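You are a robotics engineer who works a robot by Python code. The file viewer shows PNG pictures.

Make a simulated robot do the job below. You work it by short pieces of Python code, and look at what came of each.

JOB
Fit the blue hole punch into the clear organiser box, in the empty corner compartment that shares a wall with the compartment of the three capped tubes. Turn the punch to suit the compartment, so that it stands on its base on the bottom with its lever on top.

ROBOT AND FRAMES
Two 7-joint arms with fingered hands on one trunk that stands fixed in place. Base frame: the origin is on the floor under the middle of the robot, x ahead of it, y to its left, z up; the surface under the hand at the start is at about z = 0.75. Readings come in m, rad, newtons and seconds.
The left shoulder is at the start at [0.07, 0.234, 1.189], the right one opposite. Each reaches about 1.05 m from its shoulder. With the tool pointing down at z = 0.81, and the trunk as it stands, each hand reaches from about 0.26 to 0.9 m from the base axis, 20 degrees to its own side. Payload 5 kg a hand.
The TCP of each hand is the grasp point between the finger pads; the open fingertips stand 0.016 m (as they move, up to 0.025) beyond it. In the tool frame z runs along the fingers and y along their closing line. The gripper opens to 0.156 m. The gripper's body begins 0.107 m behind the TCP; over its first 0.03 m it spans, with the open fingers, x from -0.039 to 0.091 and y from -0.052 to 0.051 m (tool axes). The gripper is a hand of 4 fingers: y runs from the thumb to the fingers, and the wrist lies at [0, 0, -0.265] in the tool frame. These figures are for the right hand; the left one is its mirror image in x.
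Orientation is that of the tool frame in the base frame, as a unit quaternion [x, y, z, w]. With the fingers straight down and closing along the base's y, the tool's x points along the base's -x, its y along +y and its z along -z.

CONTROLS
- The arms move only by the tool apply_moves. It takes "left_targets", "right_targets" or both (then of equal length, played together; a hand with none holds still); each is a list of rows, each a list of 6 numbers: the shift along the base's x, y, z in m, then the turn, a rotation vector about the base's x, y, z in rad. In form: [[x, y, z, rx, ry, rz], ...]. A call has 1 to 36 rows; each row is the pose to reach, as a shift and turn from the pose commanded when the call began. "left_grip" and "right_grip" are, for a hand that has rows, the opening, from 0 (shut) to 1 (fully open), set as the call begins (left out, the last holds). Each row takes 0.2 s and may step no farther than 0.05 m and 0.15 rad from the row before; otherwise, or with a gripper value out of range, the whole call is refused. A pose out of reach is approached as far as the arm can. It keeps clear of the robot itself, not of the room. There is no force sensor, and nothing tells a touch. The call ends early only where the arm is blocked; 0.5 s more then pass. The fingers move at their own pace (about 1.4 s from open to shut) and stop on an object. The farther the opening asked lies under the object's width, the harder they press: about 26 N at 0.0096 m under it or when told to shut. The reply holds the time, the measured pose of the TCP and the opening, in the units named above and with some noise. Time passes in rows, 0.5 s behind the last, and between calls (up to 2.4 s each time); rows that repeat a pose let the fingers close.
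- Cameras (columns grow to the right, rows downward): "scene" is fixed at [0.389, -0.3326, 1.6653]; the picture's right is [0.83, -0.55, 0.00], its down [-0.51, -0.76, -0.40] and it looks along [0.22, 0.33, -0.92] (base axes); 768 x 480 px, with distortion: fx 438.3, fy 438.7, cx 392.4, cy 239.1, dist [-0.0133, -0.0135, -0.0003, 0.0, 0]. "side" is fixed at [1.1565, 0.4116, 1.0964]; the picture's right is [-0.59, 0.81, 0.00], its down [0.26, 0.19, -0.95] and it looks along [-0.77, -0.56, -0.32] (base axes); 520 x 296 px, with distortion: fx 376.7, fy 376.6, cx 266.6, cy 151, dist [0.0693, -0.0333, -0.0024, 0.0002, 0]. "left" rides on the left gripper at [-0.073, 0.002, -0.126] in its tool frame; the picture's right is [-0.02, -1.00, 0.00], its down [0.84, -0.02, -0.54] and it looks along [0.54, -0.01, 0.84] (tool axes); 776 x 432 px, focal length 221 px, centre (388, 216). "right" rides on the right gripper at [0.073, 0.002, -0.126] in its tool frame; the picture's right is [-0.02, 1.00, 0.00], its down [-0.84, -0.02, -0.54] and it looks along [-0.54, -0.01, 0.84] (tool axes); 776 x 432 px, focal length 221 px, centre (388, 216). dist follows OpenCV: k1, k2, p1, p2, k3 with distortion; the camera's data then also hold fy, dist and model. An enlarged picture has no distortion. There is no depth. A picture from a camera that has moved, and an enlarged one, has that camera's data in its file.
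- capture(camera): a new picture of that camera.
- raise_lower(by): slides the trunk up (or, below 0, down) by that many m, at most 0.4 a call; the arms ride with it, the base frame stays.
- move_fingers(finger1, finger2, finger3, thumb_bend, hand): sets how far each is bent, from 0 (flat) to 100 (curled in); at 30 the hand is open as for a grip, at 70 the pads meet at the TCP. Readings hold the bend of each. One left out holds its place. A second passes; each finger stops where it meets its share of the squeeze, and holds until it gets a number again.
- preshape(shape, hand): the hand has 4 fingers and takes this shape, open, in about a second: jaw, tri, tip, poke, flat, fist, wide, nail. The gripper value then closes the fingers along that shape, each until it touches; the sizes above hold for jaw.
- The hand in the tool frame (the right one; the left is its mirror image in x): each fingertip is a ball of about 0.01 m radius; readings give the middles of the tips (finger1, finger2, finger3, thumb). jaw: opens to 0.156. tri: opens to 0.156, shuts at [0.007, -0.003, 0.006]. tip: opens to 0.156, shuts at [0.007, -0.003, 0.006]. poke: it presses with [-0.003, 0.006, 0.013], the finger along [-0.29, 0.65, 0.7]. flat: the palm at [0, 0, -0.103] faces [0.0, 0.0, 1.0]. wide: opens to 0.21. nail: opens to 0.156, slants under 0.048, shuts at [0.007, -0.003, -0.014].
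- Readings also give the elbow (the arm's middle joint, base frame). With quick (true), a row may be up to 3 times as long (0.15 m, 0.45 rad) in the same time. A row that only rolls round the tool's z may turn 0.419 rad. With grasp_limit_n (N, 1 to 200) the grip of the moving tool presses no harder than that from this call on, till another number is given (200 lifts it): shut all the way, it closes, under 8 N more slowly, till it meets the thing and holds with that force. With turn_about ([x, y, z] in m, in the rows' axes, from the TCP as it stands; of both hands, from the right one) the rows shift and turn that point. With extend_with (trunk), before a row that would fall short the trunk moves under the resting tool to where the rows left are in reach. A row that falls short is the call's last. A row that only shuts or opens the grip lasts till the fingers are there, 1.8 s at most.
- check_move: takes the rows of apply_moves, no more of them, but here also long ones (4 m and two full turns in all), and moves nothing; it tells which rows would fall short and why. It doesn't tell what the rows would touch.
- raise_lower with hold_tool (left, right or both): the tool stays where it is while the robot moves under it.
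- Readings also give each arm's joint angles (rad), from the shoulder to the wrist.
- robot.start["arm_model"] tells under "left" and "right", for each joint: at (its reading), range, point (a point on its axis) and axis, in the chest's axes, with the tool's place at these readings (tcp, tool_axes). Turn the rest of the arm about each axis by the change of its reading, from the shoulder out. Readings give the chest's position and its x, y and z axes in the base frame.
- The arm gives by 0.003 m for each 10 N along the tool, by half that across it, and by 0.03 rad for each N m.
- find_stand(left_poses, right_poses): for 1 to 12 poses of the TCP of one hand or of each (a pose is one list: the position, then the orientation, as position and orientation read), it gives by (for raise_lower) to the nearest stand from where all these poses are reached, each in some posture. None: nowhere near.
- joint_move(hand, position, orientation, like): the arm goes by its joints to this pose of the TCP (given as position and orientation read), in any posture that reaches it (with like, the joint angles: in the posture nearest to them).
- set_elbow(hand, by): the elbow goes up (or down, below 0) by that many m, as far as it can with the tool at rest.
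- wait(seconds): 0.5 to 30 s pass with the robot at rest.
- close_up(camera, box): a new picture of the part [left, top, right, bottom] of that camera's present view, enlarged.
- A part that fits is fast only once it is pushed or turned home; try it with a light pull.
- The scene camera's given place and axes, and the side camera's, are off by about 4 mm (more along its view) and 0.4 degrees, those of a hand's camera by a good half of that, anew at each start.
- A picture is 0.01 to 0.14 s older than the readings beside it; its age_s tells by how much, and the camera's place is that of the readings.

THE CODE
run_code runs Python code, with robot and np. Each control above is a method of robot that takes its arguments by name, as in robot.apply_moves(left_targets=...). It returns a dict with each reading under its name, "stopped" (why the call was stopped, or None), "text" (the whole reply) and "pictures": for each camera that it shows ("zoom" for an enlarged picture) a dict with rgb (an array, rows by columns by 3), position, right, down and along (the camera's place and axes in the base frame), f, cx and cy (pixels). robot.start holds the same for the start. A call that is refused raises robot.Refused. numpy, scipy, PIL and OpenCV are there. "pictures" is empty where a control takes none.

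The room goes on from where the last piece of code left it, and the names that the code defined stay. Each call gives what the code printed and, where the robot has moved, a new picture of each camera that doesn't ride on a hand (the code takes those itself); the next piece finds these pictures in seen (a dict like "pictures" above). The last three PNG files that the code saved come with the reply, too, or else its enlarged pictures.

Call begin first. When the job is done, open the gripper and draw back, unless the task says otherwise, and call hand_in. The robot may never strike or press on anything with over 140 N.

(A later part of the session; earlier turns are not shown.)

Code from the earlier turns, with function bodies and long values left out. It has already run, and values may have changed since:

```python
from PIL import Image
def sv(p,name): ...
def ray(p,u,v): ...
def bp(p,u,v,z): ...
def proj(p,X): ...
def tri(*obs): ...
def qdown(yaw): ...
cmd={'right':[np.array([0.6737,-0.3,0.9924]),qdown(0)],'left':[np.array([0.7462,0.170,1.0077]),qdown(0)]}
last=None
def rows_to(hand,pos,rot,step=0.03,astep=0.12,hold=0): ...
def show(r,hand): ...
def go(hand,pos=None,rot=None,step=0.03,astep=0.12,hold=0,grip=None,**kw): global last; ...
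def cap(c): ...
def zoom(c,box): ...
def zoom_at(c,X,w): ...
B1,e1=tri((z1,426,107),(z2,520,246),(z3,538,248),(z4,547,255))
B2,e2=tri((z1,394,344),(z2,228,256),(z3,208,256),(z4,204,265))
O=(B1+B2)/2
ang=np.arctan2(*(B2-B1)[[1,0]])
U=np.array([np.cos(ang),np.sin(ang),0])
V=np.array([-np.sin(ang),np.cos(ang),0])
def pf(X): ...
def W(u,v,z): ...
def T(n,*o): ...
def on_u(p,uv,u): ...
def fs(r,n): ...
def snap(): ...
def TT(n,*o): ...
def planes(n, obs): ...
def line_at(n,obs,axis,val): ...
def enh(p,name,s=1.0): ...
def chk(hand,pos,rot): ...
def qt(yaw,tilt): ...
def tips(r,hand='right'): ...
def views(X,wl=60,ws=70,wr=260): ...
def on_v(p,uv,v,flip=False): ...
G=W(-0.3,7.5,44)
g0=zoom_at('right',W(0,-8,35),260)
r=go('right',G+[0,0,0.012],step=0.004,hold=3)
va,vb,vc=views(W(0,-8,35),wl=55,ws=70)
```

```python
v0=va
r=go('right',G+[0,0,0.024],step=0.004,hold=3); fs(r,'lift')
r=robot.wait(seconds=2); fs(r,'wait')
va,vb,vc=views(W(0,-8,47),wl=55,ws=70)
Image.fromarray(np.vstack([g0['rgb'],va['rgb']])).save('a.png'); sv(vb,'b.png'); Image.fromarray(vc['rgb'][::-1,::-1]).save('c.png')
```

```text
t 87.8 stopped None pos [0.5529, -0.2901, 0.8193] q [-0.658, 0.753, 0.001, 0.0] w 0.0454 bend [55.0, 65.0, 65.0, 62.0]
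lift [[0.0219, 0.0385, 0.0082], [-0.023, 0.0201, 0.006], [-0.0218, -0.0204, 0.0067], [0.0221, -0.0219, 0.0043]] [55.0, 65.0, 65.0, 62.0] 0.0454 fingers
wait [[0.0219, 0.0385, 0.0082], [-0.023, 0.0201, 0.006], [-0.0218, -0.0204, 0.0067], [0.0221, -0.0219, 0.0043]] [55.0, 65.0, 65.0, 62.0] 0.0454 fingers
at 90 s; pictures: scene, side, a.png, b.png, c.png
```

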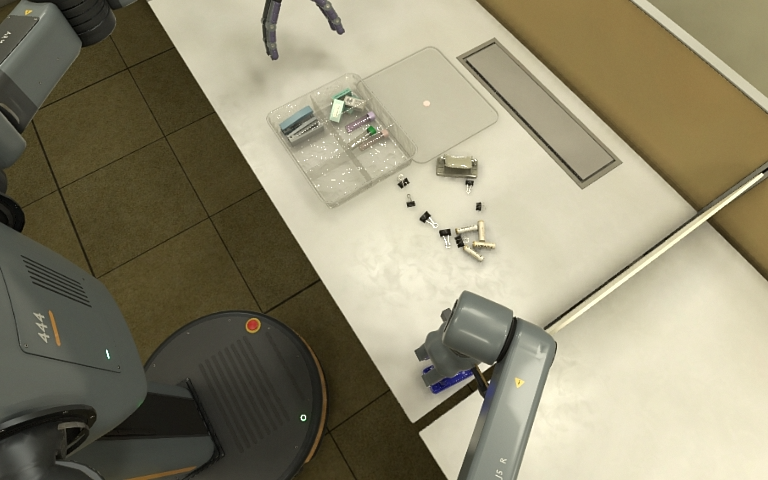

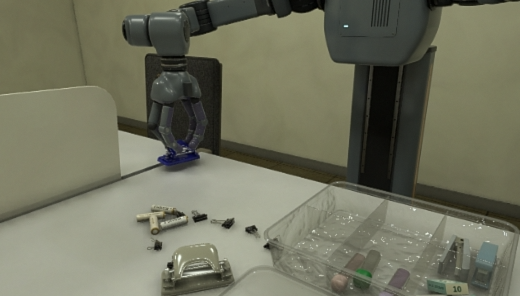

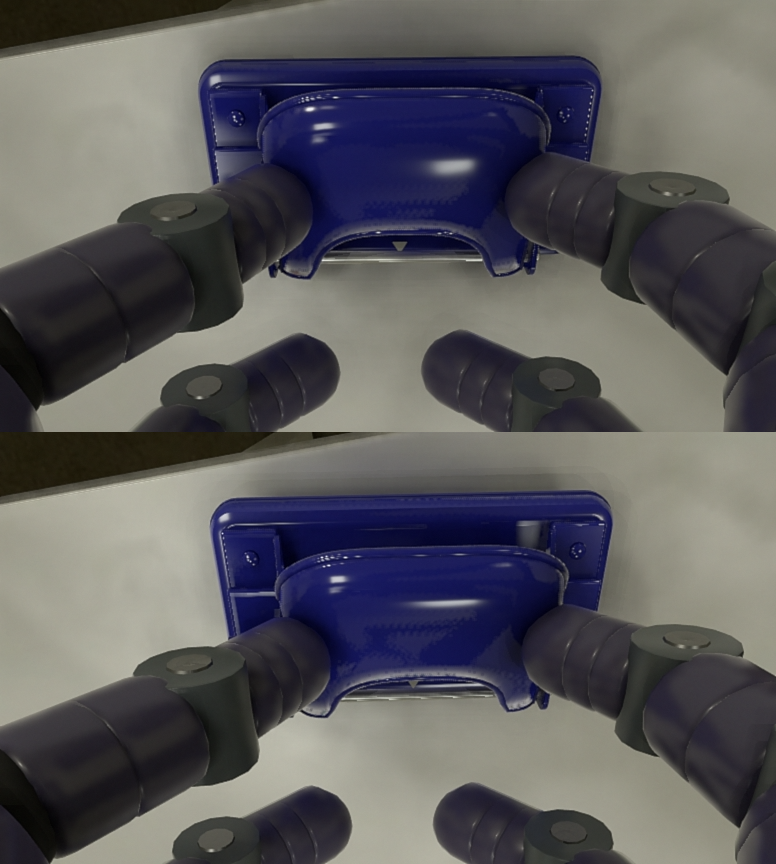

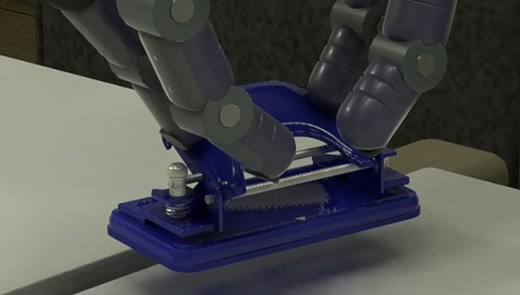

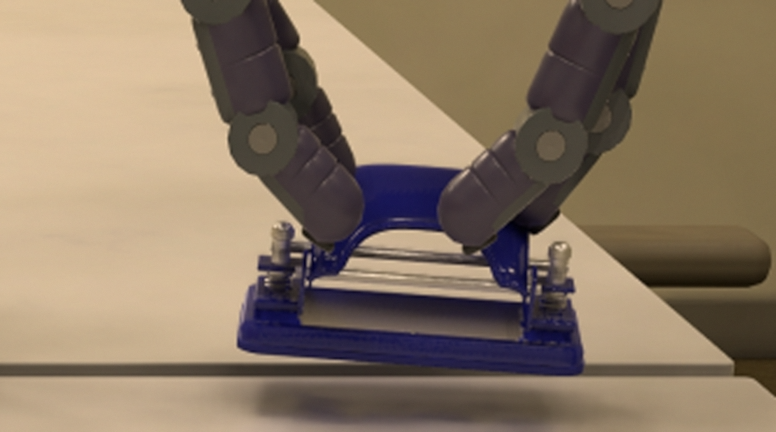

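```python
def rz(): 
    return zoom('right',[258,105,518,250])
s0=rz()
r=go('right',[0.56,-0.12,0.819],qt(90,0),step=0.015,astep=0.04,hold=1)
rows=[[0,0,0.012,0,0,0],[0,0,0,0,0,0]]*2+[[0,0.012,0,0,0,0],[0,0,0,0,0,0],[0.012,0,0,0,0,0],[0,0,0,0,0,0],[0,0,0,0,0,0]]
r=robot.apply_moves(right_targets=rows); fs(r,'jiggle')
r=robot.wait(seconds=3); fs(r,'wait')
s1=rz()
X=cmd['right'][0]+[0,-0.015,-0.015]
va,vb,vc=views(X,wl=65,ws=80)
Image.fromarray(np.vstack([s0['rgb'],s1['rgb']])).save('a.png'); sv(vb,'b.png'); Image.fromarray(vc['rgb'][::-1,::-1]).save('c.png')
```

```text
t 92.6 stopped None pos [0.5601, -0.1197, 0.8189] q [0.707, -0.707, -0.002, -0.001] w 0.0424 bend [62.0, 65.0, 65.0, 59.0]
jiggle [[0.0226, 0.0263, 0.0061], [-0.023, 0.0201, 0.006], [-0.0218, -0.0204, 0.0067], [0.0222, -0.0313, 0.006]] [62.0, 65.0, 65.0, 59.0] 0.0423 fingers
wait [[0.0226, 0.0263, 0.0061], [-0.023, 0.0201, 0.006], [-0.0218, -0.0204, 0.0067], [0.0222, -0.0313, 0.006]] [62.0, 65.0, 65.0, 59.0] 0.0423 fingers
at 98 s; pictures: scene, side, a.png, b.png, c.png
```

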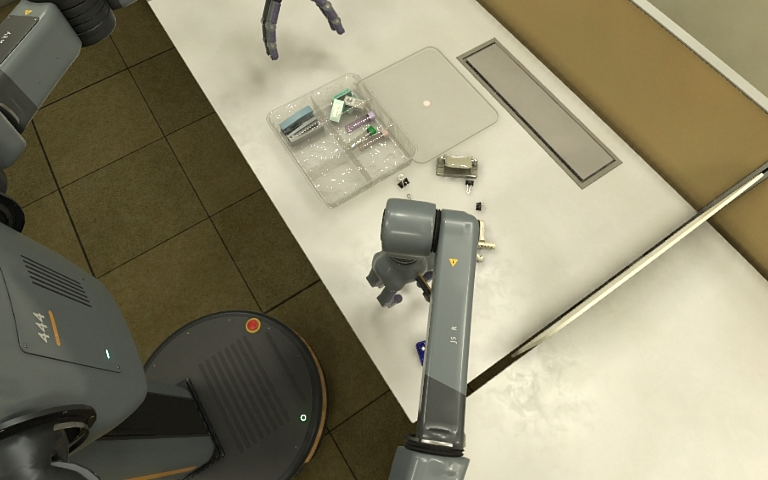

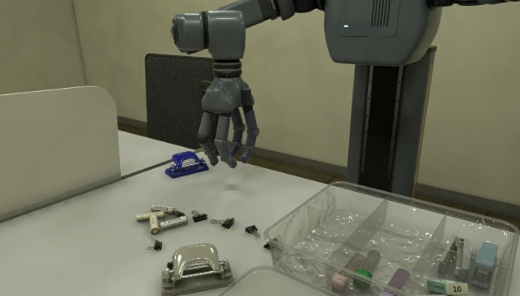

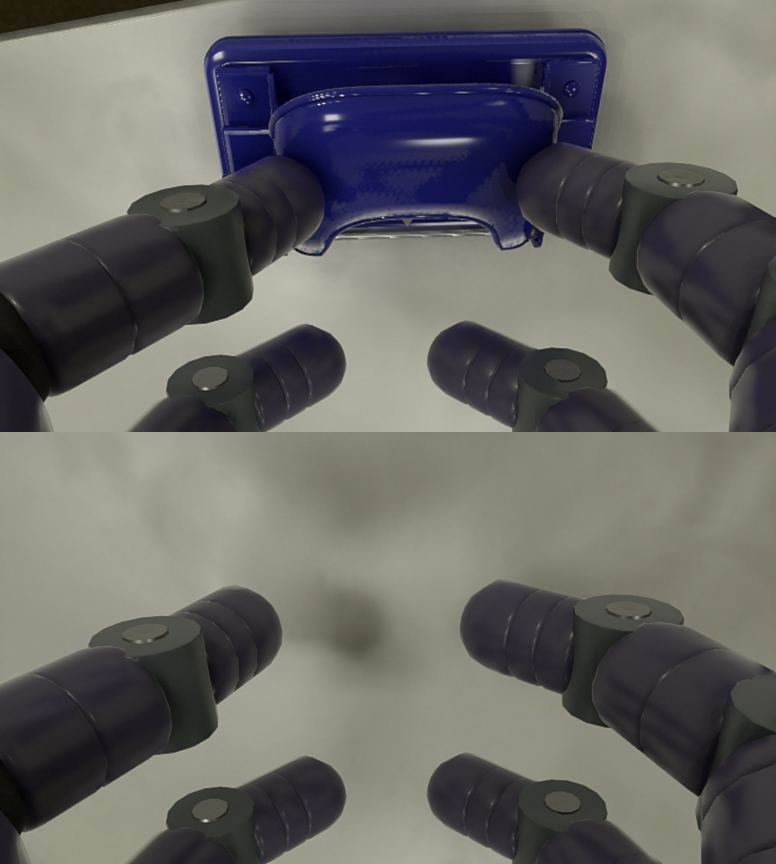

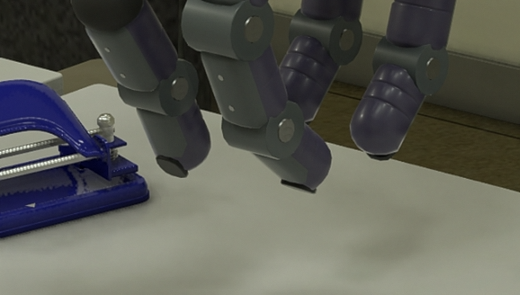

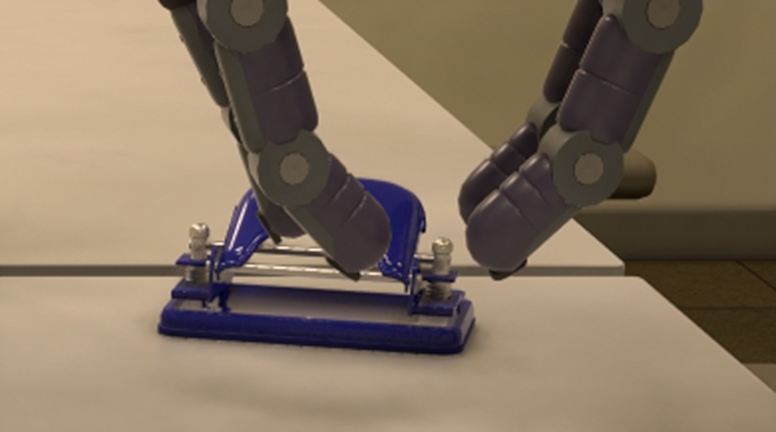

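```python
go('right',[0.56,-0.12,0.86])
r=robot.move_fingers(finger1=40,thumb_bend=40,finger2=40,finger3=40,hand='right')
go('right',[0.54,-0.21,0.86])
sv(cap('right'),'c.png')
q1=zoom_at('right',[0.54,-0.26,0.775],220); sv(q1,'a.png')
go('right',[0.54,-0.29,0.85])
q2=zoom_at('right',[0.54,-0.26,0.775],220); sv(q2,'b.png')
```

```text
t 98.6 stopped None pos [0.5592, -0.1193, 0.8593] q [0.707, -0.707, -0.002, -0.002] w 0.0423 bend [62.0, 65.0, 65.0, 59.0]
t 101.2 stopped None pos [0.5399, -0.2096, 0.8605] q [0.708, -0.706, -0.001, 0.001] w 0.1216 bend [40.0, 40.0, 40.0, 41.0]
t 102.2 stopped None pos [0.5418, -0.2898, 0.8505] q [0.708, -0.706, -0.001, 0.0] w 0.1216 bend [40.0, 40.0, 40.0, 41.0]
at 102 s; pictures: scene, side, c.png, a.png, b.png
```

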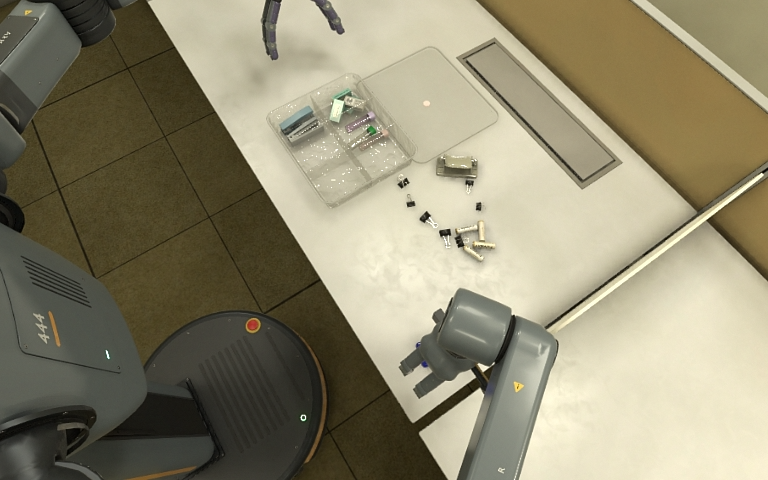

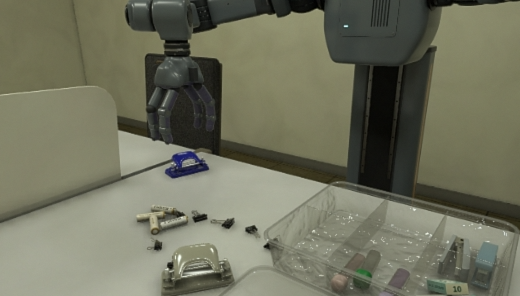

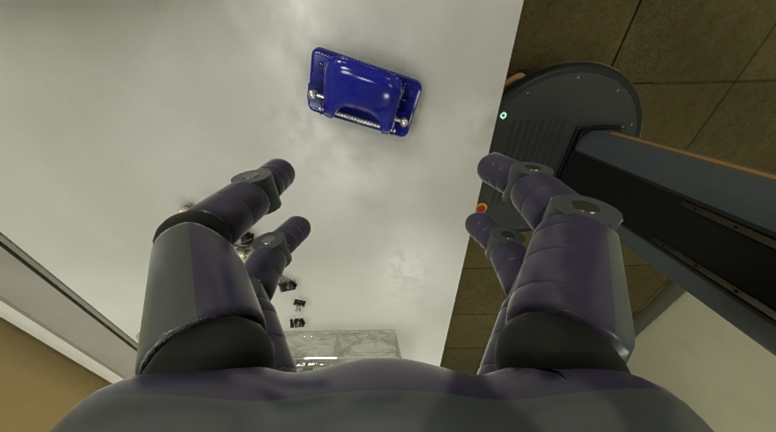

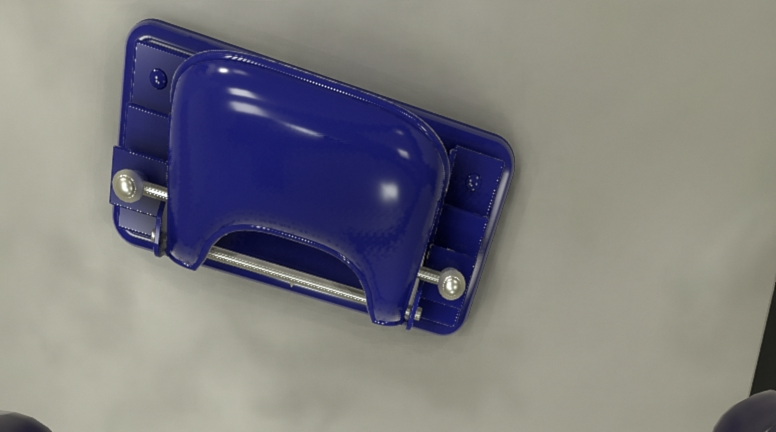

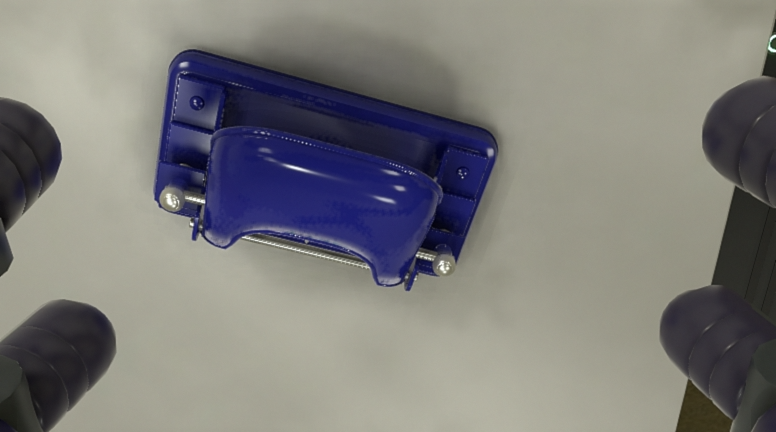

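```python
def setframe(b1,b2):
    global O,U,V,ang,B1,B2
    B1,B2=b1,b2
    O=(B1+B2)/2; O[2]=0.75; ang=np.arctan2(*(B2-B1)[[1,0]])
    U=np.array([np.cos(ang),np.sin(ang),0]);V=np.array([-np.sin(ang),np.cos(ang),0]); print(O,np.degrees(ang),np.linalg.norm(B2-B1))
print(tri((q1,452,284),(q2,444,265)),tri((q1,127,185),(q2,172,199)))
setframe(bp(q1,452,284,0.7795),bp(q1,127,185,0.7795))
GY=np.degrees(ang)+90
G=W(-0.3,6,37)
go('right',G+[0,0,0.06],qt(GY,0))
r=robot.move_fingers(finger1=48,thumb_bend=48,finger2=30,finger3=30,hand='right')
r=go('right',G+[0,0,0.02],step=0.015)
r=go('right',G,step=0.007,hold=2)
r=robot.move_fingers(finger1=52,thumb_bend=52,hand='right'); fs(r,'near')
for t in tips(r): print(pf(t))
va,vb,vc=views(W(0,-8,30),wl=55,ws=70)
print(proj(va,B1),proj(va,B2))
```

```text
(array([ 0.5241, -0.2446,  0.7772]), [0.0007, 0.0007]) (array([ 0.6008, -0.2679,  0.7773]), [0.0005, 0.0005])
[ 0.5628 -0.2565  0.75  ] -16.94727927042156 0.0791712199920525
t 103.4 stopped None pos [0.5646, -0.2502, 0.8473] q [-0.596, 0.803, 0.0, -0.001] w 0.1216 bend [40.0, 40.0, 40.0, 41.0]
t 105.7 stopped None pos [0.5646, -0.2512, 0.8075] q [-0.596, 0.803, 0.0, 0.0] w 0.0886 bend [48.0, 30.0, 30.0, 43.0]
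t 106.8 stopped None pos [0.5656, -0.2519, 0.7872] q [-0.596, 0.803, -0.001, 0.0] w 0.0886 bend [48.0, 30.0, 30.0, 43.0]
near [[0.0224, 0.0448, 0.0073], [-0.0223, 0.086, 0.0059], [-0.0218, -0.087, 0.0075], [0.021, -0.0414, 0.0056]] [52.0, 30.0, 30.0, 52.0] 0.0728 fingers
[-43.6 -17.2  29.6]
[-84.9  27.4  30.8]
[88.1 27.3 29.5]
[ 42.6 -15.6  31.4]
[563.0837 243.411 ] [213.0352 250.3023]
at 108 s; pictures: scene, side, a.png, b.png, c.png
```

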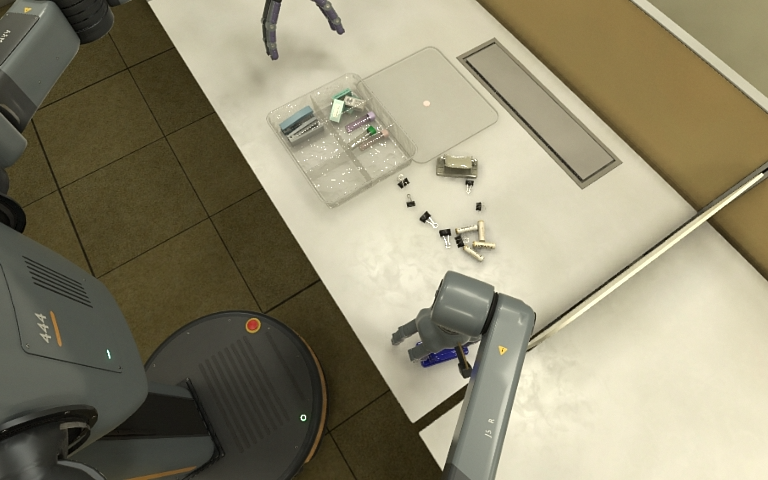

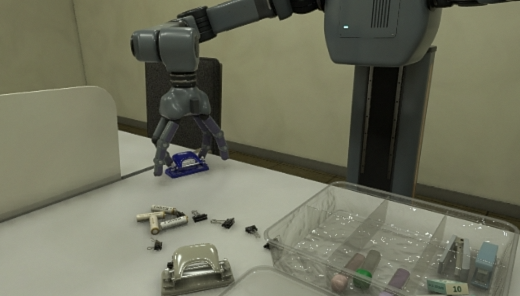

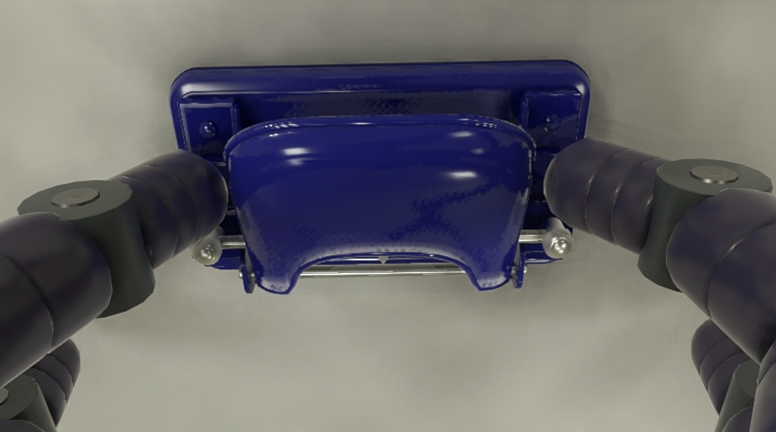

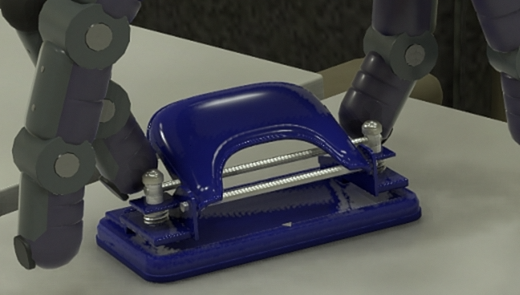

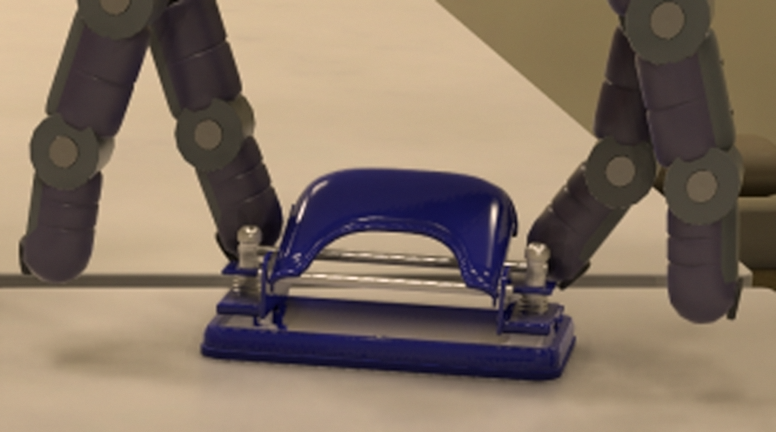

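```python
G=W(0.3,7,39)
r=go('right',G,hold=2)
L=[];Rr=[]
X=W(0,-8,30)
for b in (54,55.5,57):
    r=robot.move_fingers(finger1=b,thumb_bend=b,hand='right'); fs(r,b)
    print([pf(t) for t in tips(r)[[0,3]]])
    L.append(zoom_at('left',X,45)['rgb'][::-1,::-1][60:400]); Rr.append(rz()['rgb'][0:340])
Image.fromarray(np.hstack([np.vstack(L),np.vstack(Rr)])).save('a.png')
```

```text
t 108.4 stopped None pos [0.5641, -0.2498, 0.7895] q [-0.596, 0.803, -0.001, 0.0] w 0.0735 bend [52.0, 30.0, 30.0, 51.0]
54 [[0.022, 0.0432, 0.0064], [-0.0223, 0.086, 0.0059], [-0.0218, -0.087, 0.0075], [0.0211, -0.0343, 0.0039]] [53.0, 30.0, 30.0, 54.0] 0.0634 fingers
[array([-43.9, -15.4,  32.9]), array([ 33.6, -14.3,  35.4])]
55.5 [[0.022, 0.039, 0.0061], [-0.0223, 0.086, 0.0059], [-0.0218, -0.087, 0.0075], [0.0203, -0.0378, 0.0073]] [55.0, 30.0, 30.0, 56.0] 0.0624 fingers
[array([-39.7, -15.3,  33.3]), array([ 37.1, -13.4,  32.5])]
57 [[0.0216, 0.0391, 0.0068], [-0.0223, 0.086, 0.0059], [-0.0218, -0.087, 0.0075], [0.022, -0.0386, 0.0086]] [55.0, 30.0, 30.0, 56.0] 0.0627 fingers
[array([-39.9, -15.4,  31.2]), array([ 37.8, -15.4,  29.3])]
at 112 s; pictures: scene, side, a.png
```

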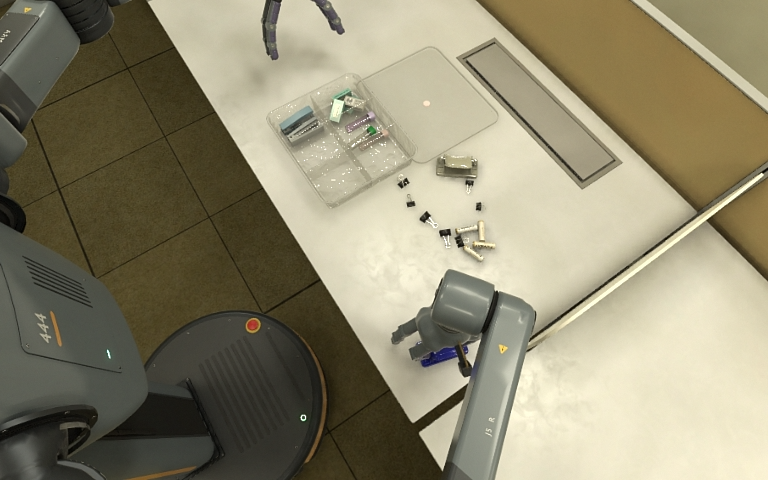

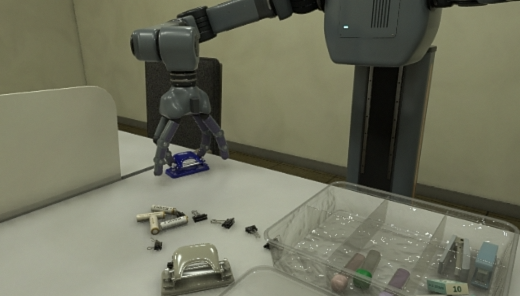

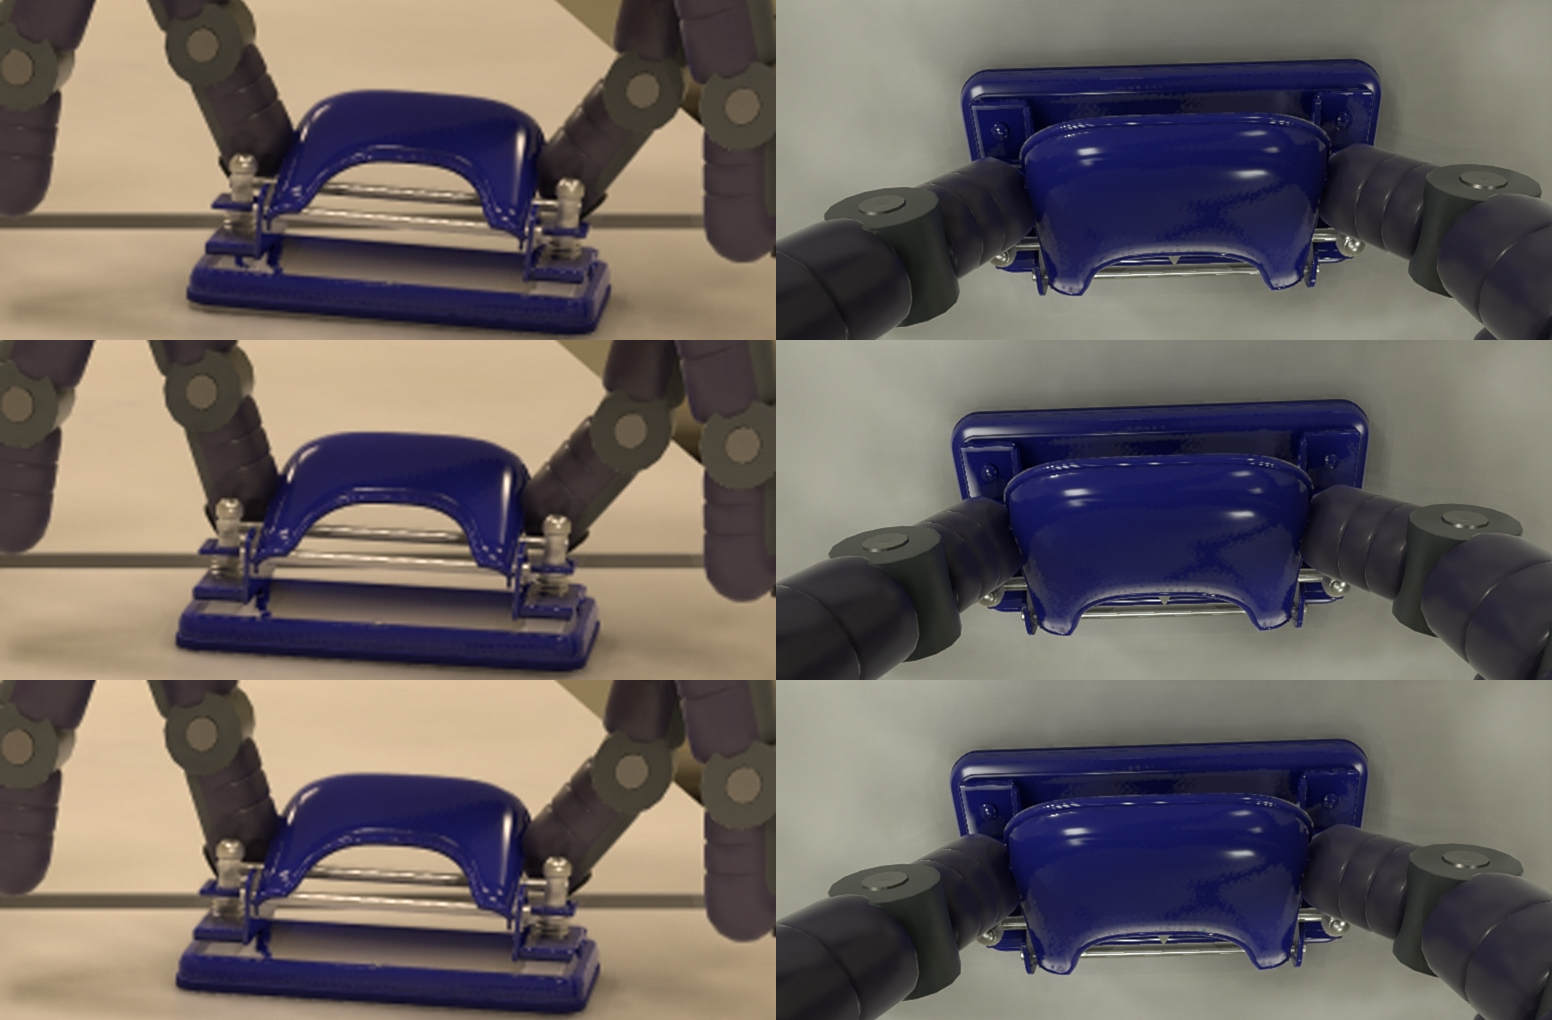

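```python
L=[];Rr=[]
def lr(X,w=45):
    L.append(zoom_at('left',X,w)['rgb'][::-1,::-1][40:420]); Rr.append(rz()['rgb'][0:380])
def out(): Image.fromarray(np.hstack([np.vstack(L),np.vstack(Rr)])).save('a.png')
r=robot.move_fingers(finger1=59,thumb_bend=59,hand='right'); fs(r,59); lr(X)
r=go('right',G+[0,0,0.010],step=0.003,hold=3); fs(r,'lift'); lr(X)
r=robot.wait(seconds=4); fs(r,'wait'); lr(X)
out()
```

```text
59 [[0.0214, 0.0471, 0.0075], [-0.0223, 0.086, 0.0059], [-0.0218, -0.087, 0.0075], [0.0191, -0.0298, 0.007]] [51.0, 30.0, 30.0, 61.0] 0.0609 fingers
t 114.7 stopped None pos [0.564, -0.2504, 0.7982] q [-0.597, 0.802, -0.001, 0.0] w 0.052 bend [63.0, 30.0, 30.0, 52.0]
lift [[0.0224, 0.0247, 0.0045], [-0.0223, 0.086, 0.0059], [-0.0218, -0.087, 0.0075], [0.0269, -0.0424, 0.0055]] [63.0, 30.0, 30.0, 52.0] 0.052 fingers
wait [[0.0223, 0.0248, 0.0038], [-0.0223, 0.086, 0.0059], [-0.0218, -0.087, 0.0075], [0.0226, -0.0238, 0.0058]] [63.0, 30.0, 30.0, 61.0] 0.0334 fingers
at 119 s; pictures: scene, side, a.png
```

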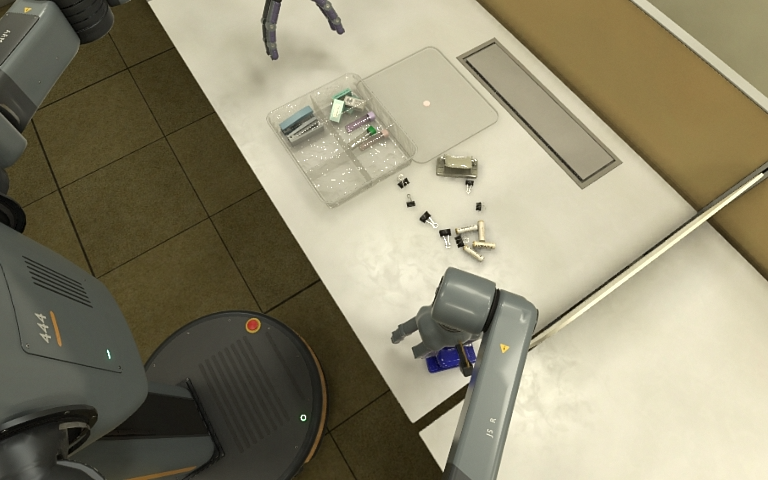

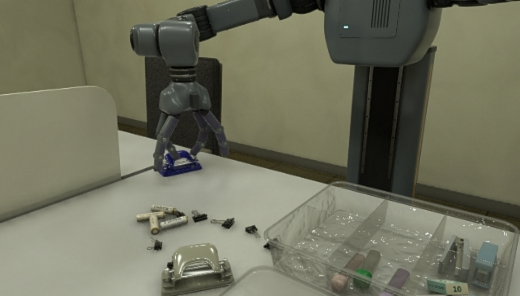

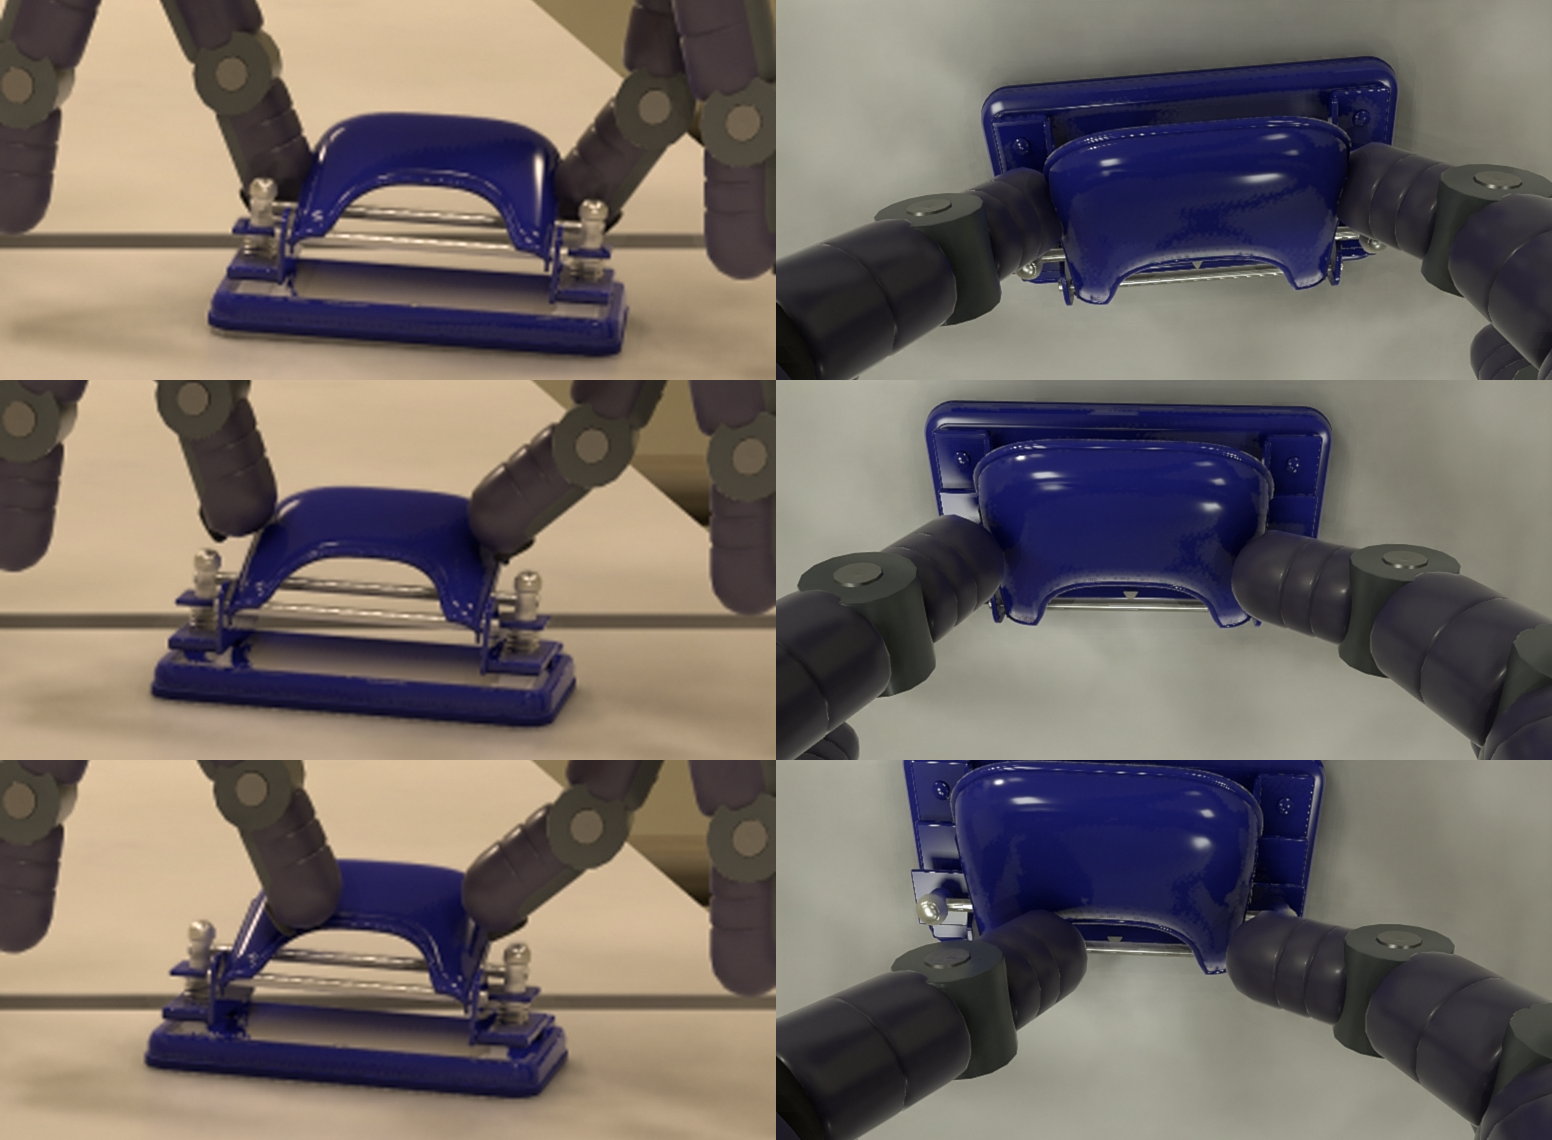

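```python
r=robot.move_fingers(finger1=42,thumb_bend=42,hand='right'); fs(r,'open')
go('right',cmd['right'][0]+[0,0,0.07],step=0.015)
r=robot.preshape(shape='jaw',hand='right')
go('right',[0.55,-0.22,0.88],qt(165,0))
chk('right',[0.56,-0.25,0.86],qt(253,0))
go('right',[0.56,-0.25,0.86],qt(253,0)); print(last['right_joint angles'])
q1=zoom_at('right',[0.565,-0.275,0.775],220); sv(q1,'a.png')
go('right',[0.55,-0.31,0.86])
q2=zoom_at('right',[0.565,-0.275,0.775],220); sv(q2,'b.png')
```

```text
open [[0.0223, 0.0641, 0.0063], [-0.0223, 0.086, 0.0059], [-0.0218, -0.087, 0.0075], [0.0224, -0.065, 0.0059]] [42.0, 30.0, 30.0, 39.0] 0.1134 fingers
t 121.5 stopped None pos [0.5647, -0.2503, 0.8698] q [-0.597, 0.802, -0.001, 0.0] w 0.1114 bend [42.0, 30.0, 30.0, 39.0]
t 126.0 stopped None pos [0.5479, -0.2205, 0.8796] q [0.992, -0.129, 0.0, 0.0] w 0.1557 bend [30.0, 30.0, 30.0, 30.0]
every row is in reach
right fingertips at the last pose, as now bent (base frame): [[0.65, -0.255, 0.854], [0.637, -0.297, 0.854], [0.47, -0.246, 0.854], [0.482, -0.203, 0.854]]
t 129.2 stopped None pos [0.5599, -0.2495, 0.8598] q [0.805, 0.593, 0.001, -0.001] w 0.1557 bend [30.0, 30.0, 30.0, 30.0]
[1.143, 1.103, -1.211, 1.785, -1.759, 1.585, -2.196]
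t 130.3 stopped None pos [0.5494, -0.3102, 0.8591] q [0.805, 0.594, 0.0, -0.001] w 0.1557 bend [30.0, 30.0, 30.0, 30.0]
at 130 s; pictures: scene, side, a.png, b.png
```

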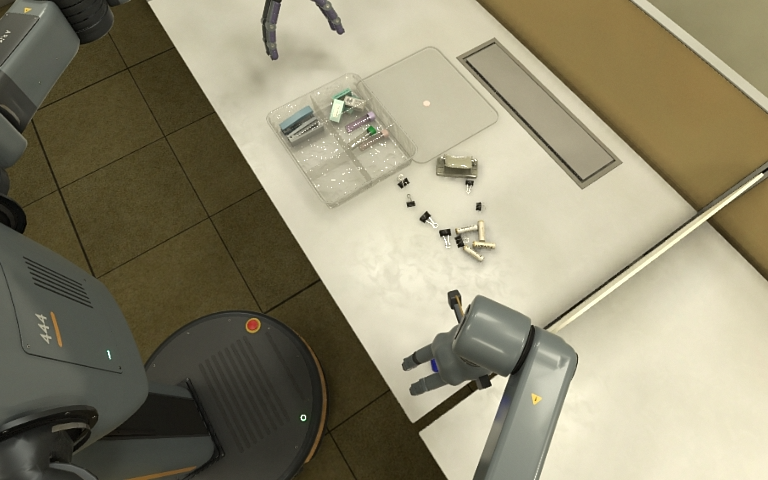

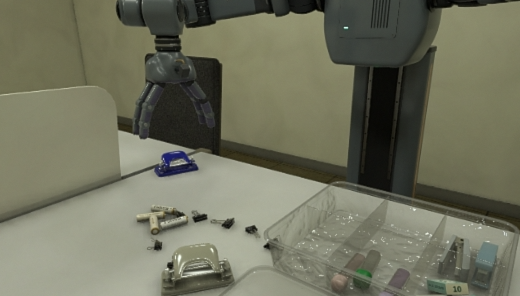

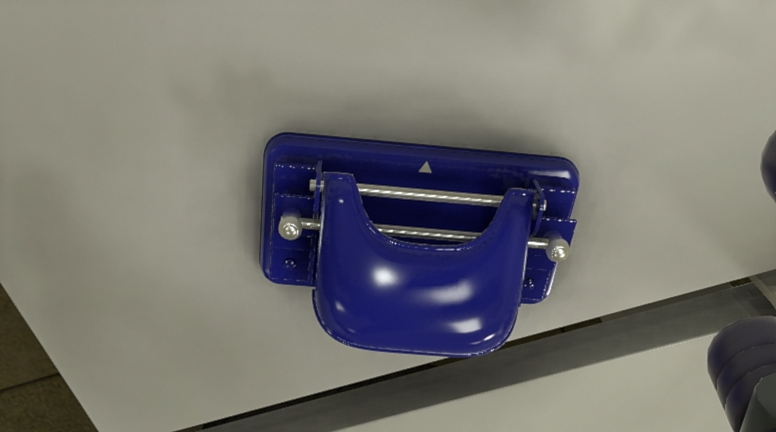

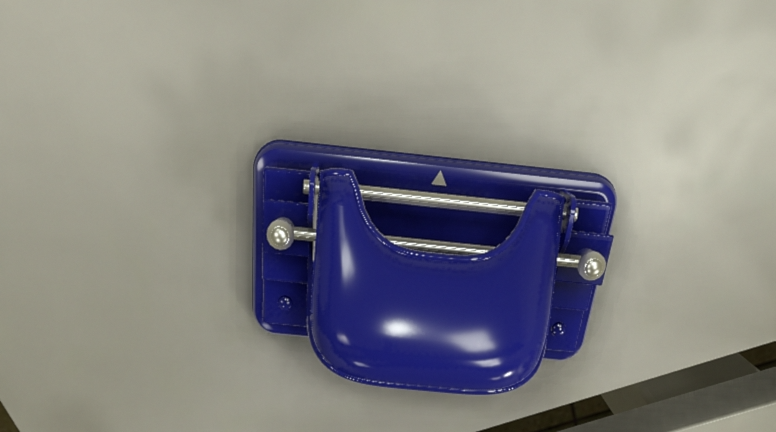

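```python
print(tri((q1,289,227),(q2,279,235)),tri((q1,558,251),(q2,592,266)))
setframe(bp(q2,279,235,0.7795),bp(q2,592,266,0.7795))
GY=np.degrees(ang)+270
G=W(0,6.5,38.5)
go('right',G+[0,0,0.05],qt(GY,0),grip=0.62,hold=3)
r=go('right',G+[0,0,0.02],step=0.015)
r=go('right',G,step=0.007,hold=2)
r=go('right',grip=0.47,hold=2); fs(r,'near')
for t in tips(r): print(pf(t))
def rz(): return zoom('right',[258,135,518,280])
X=W(0,-8,30); L=[];Rr=[]; lr(X,50); out()
sv(zoom_at('side',X,70),'b.png')
```

```text
(array([ 0.5358, -0.2706,  0.772 ]), [0.0007, 0.0007]) (array([ 0.6111, -0.3032,  0.7746]), [0.0003, 0.0003])
[ 0.5742 -0.2858  0.75  ] -23.827469179712676 0.07955039241361071
t 131.7 stopped None pos [0.5765, -0.279, 0.8379] q [0.838, 0.546, -0.001, -0.001] w 0.0969 bend [47.0, 47.0, 47.0, 43.0]
t 132.5 stopped None pos [0.5775, -0.2791, 0.8086] q [0.838, 0.546, -0.002, -0.001] w 0.0969 bend [45.0, 45.0, 45.0, 45.0]
t 133.6 stopped None pos [0.5758, -0.2798, 0.788] q [0.838, 0.546, -0.002, -0.001] w 0.0969 bend [45.0, 45.0, 45.0, 45.0]
t 135.0 stopped None pos [0.5759, -0.2798, 0.7882] q [0.838, 0.546, -0.002, -0.001] w 0.0728 bend [52.0, 51.0, 51.0, 51.0]
near [[0.0219, 0.0458, 0.0061], [-0.0219, 0.0467, 0.0058], [-0.0218, -0.0453, 0.0061], [0.0221, -0.0469, 0.0061]] [52.0, 51.0, 51.0, 51.0] 0.0728 jaw
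[44.9 28.  31.9]
[ 45.8 -15.8  32.3]
[-46.2 -15.7  32.3]
[-47.8  28.2  32.2]
at 135 s; pictures: scene, side, a.png, b.png
```

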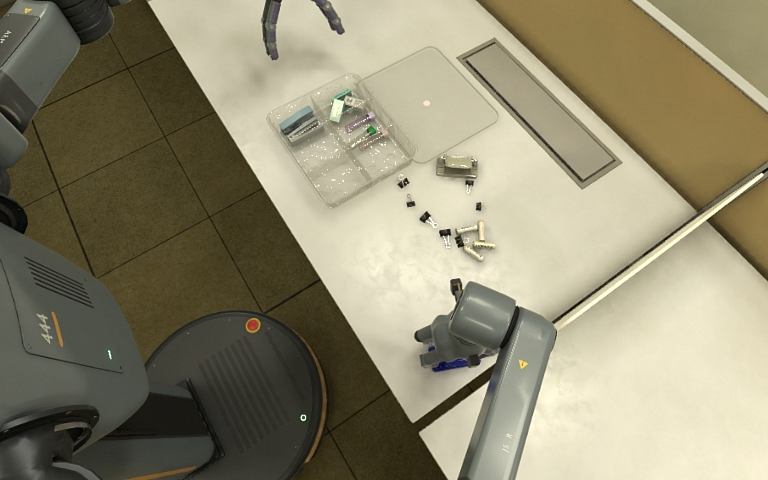

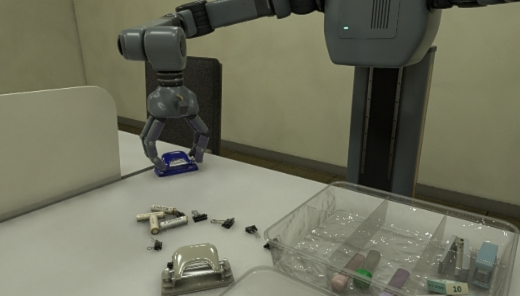

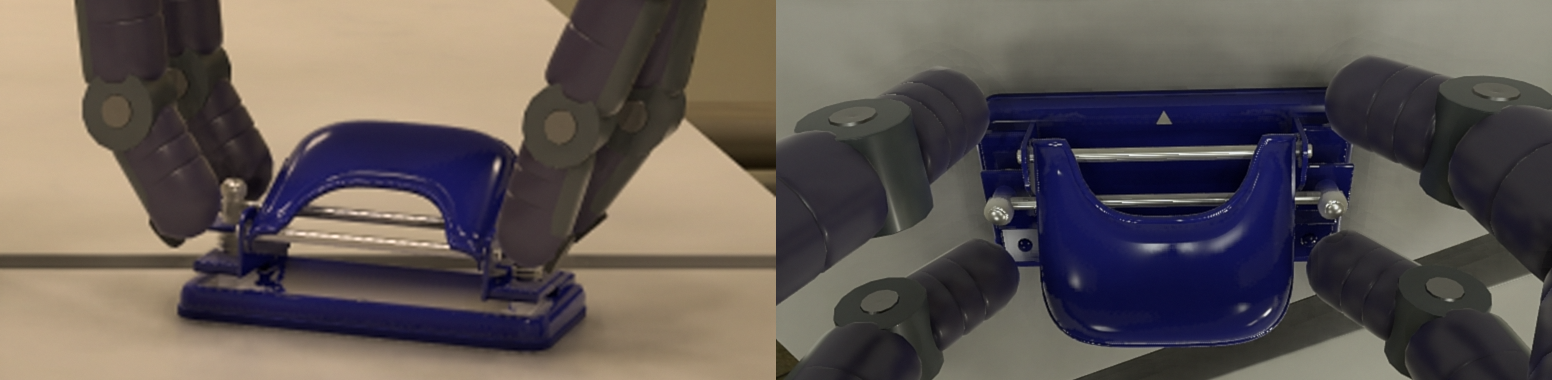

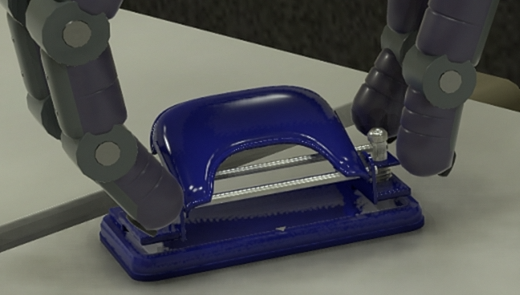

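```python
L=[];Rr=[]
r=go('right',grip=0.33,hold=4); fs(r,'close'); lr(X,50)
for i in range(3):
    r=robot.wait(seconds=0.5); fs(r,'wait')
lr(X,50)
out()
```

```text
t 137.1 stopped None pos [0.5759, -0.2798, 0.7885] q [0.838, 0.546, -0.001, -0.001] w 0.053 bend [57.0, 55.0, 55.0, 57.0]
close [[0.0212, 0.0359, 0.0067], [-0.0223, 0.0385, 0.0068], [-0.0223, -0.0382, 0.0074], [0.0222, -0.0348, 0.0063]] [57.0, 55.0, 55.0, 57.0] 0.053 jaw
wait [[0.0212, 0.0359, 0.0067], [-0.0224, 0.0386, 0.0062], [-0.0223, -0.0382, 0.0074], [0.0222, -0.0348, 0.0063]] [57.0, 55.0, 55.0, 57.0] 0.0535 jaw
wait [[0.0212, 0.0359, 0.0067], [-0.0224, 0.0386, 0.0062], [-0.0223, -0.0382, 0.0074], [0.0222, -0.0348, 0.0063]] [57.0, 55.0, 55.0, 57.0] 0.0532 jaw
wait [[0.0212, 0.0359, 0.0067], [-0.0222, 0.0384, 0.0072], [-0.0223, -0.0382, 0.0074], [0.0222, -0.0348, 0.0063]] [57.0, 55.0, 55.0, 57.0] 0.0533 jaw
at 139 s; pictures: scene, side, a.png
```

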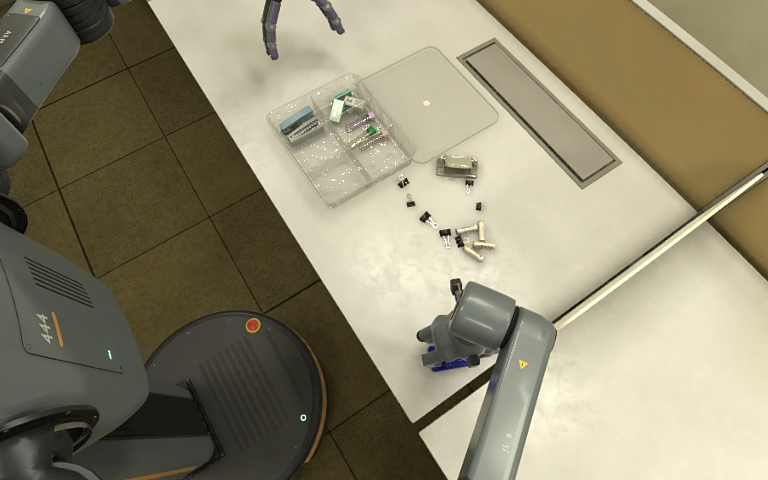

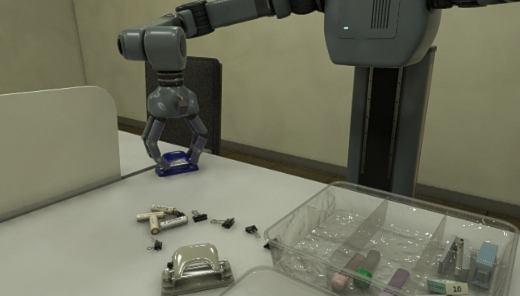

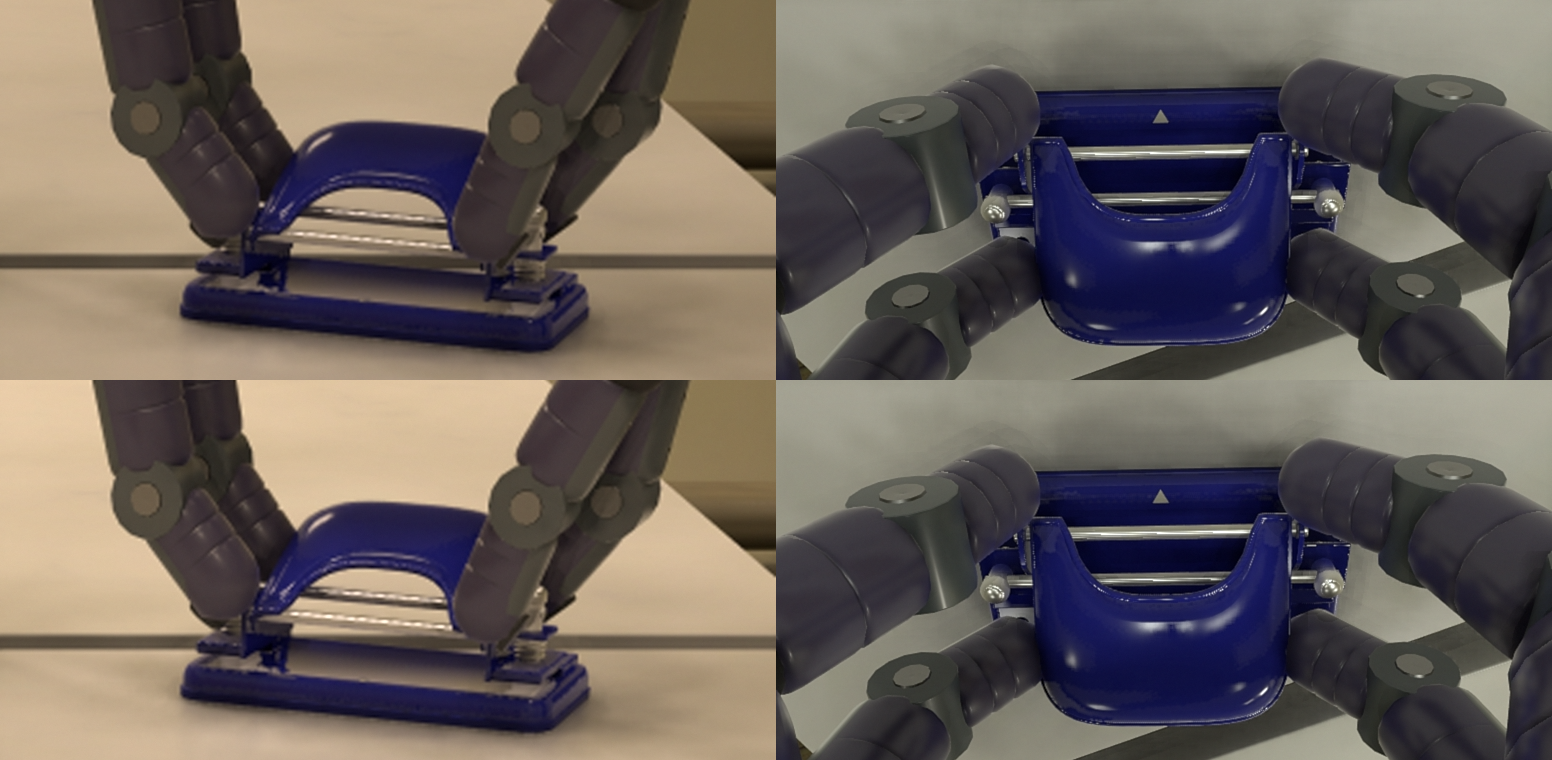

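```python
L=[];Rr=[]
r=go('right',G+[0,0,0.006],step=0.002,hold=2); fs(r,'lift'); lr(X,50)
r=go('right',G+[0,0,0.013],step=0.002,hold=2); fs(r,'lift'); lr(X,50)
r=robot.wait(seconds=4); fs(r,'wait'); lr(X,50)
out(); sv(zoom_at('side',X,70),'b.png')
```

```text
t 140.1 stopped None pos [0.5765, -0.2792, 0.7953] q [0.838, 0.546, -0.001, -0.002] w 0.053 bend [57.0, 56.0, 56.0, 57.0]
lift [[0.0212, 0.0359, 0.0067], [-0.0222, 0.0384, 0.0072], [-0.0223, -0.0382, 0.0074], [0.0222, -0.0348, 0.0063]] [57.0, 56.0, 56.0, 57.0] 0.053 jaw
t 141.7 stopped None pos [0.5763, -0.2799, 0.8006] q [0.838, 0.546, -0.001, -0.002] w 0.053 bend [57.0, 56.0, 56.0, 57.0]
lift [[0.0212, 0.0359, 0.0067], [-0.0219, 0.0372, 0.0059], [-0.0223, -0.0382, 0.0074], [0.0222, -0.0348, 0.0063]] [57.0, 56.0, 56.0, 57.0] 0.053 jaw
wait [[0.0212, 0.0359, 0.0067], [-0.0219, 0.0372, 0.0059], [-0.0224, -0.037, 0.0067], [0.0222, -0.0348, 0.0063]] [57.0, 56.0, 56.0, 57.0] 0.0524 jaw
at 146 s; pictures: scene, side, a.png, b.png
```

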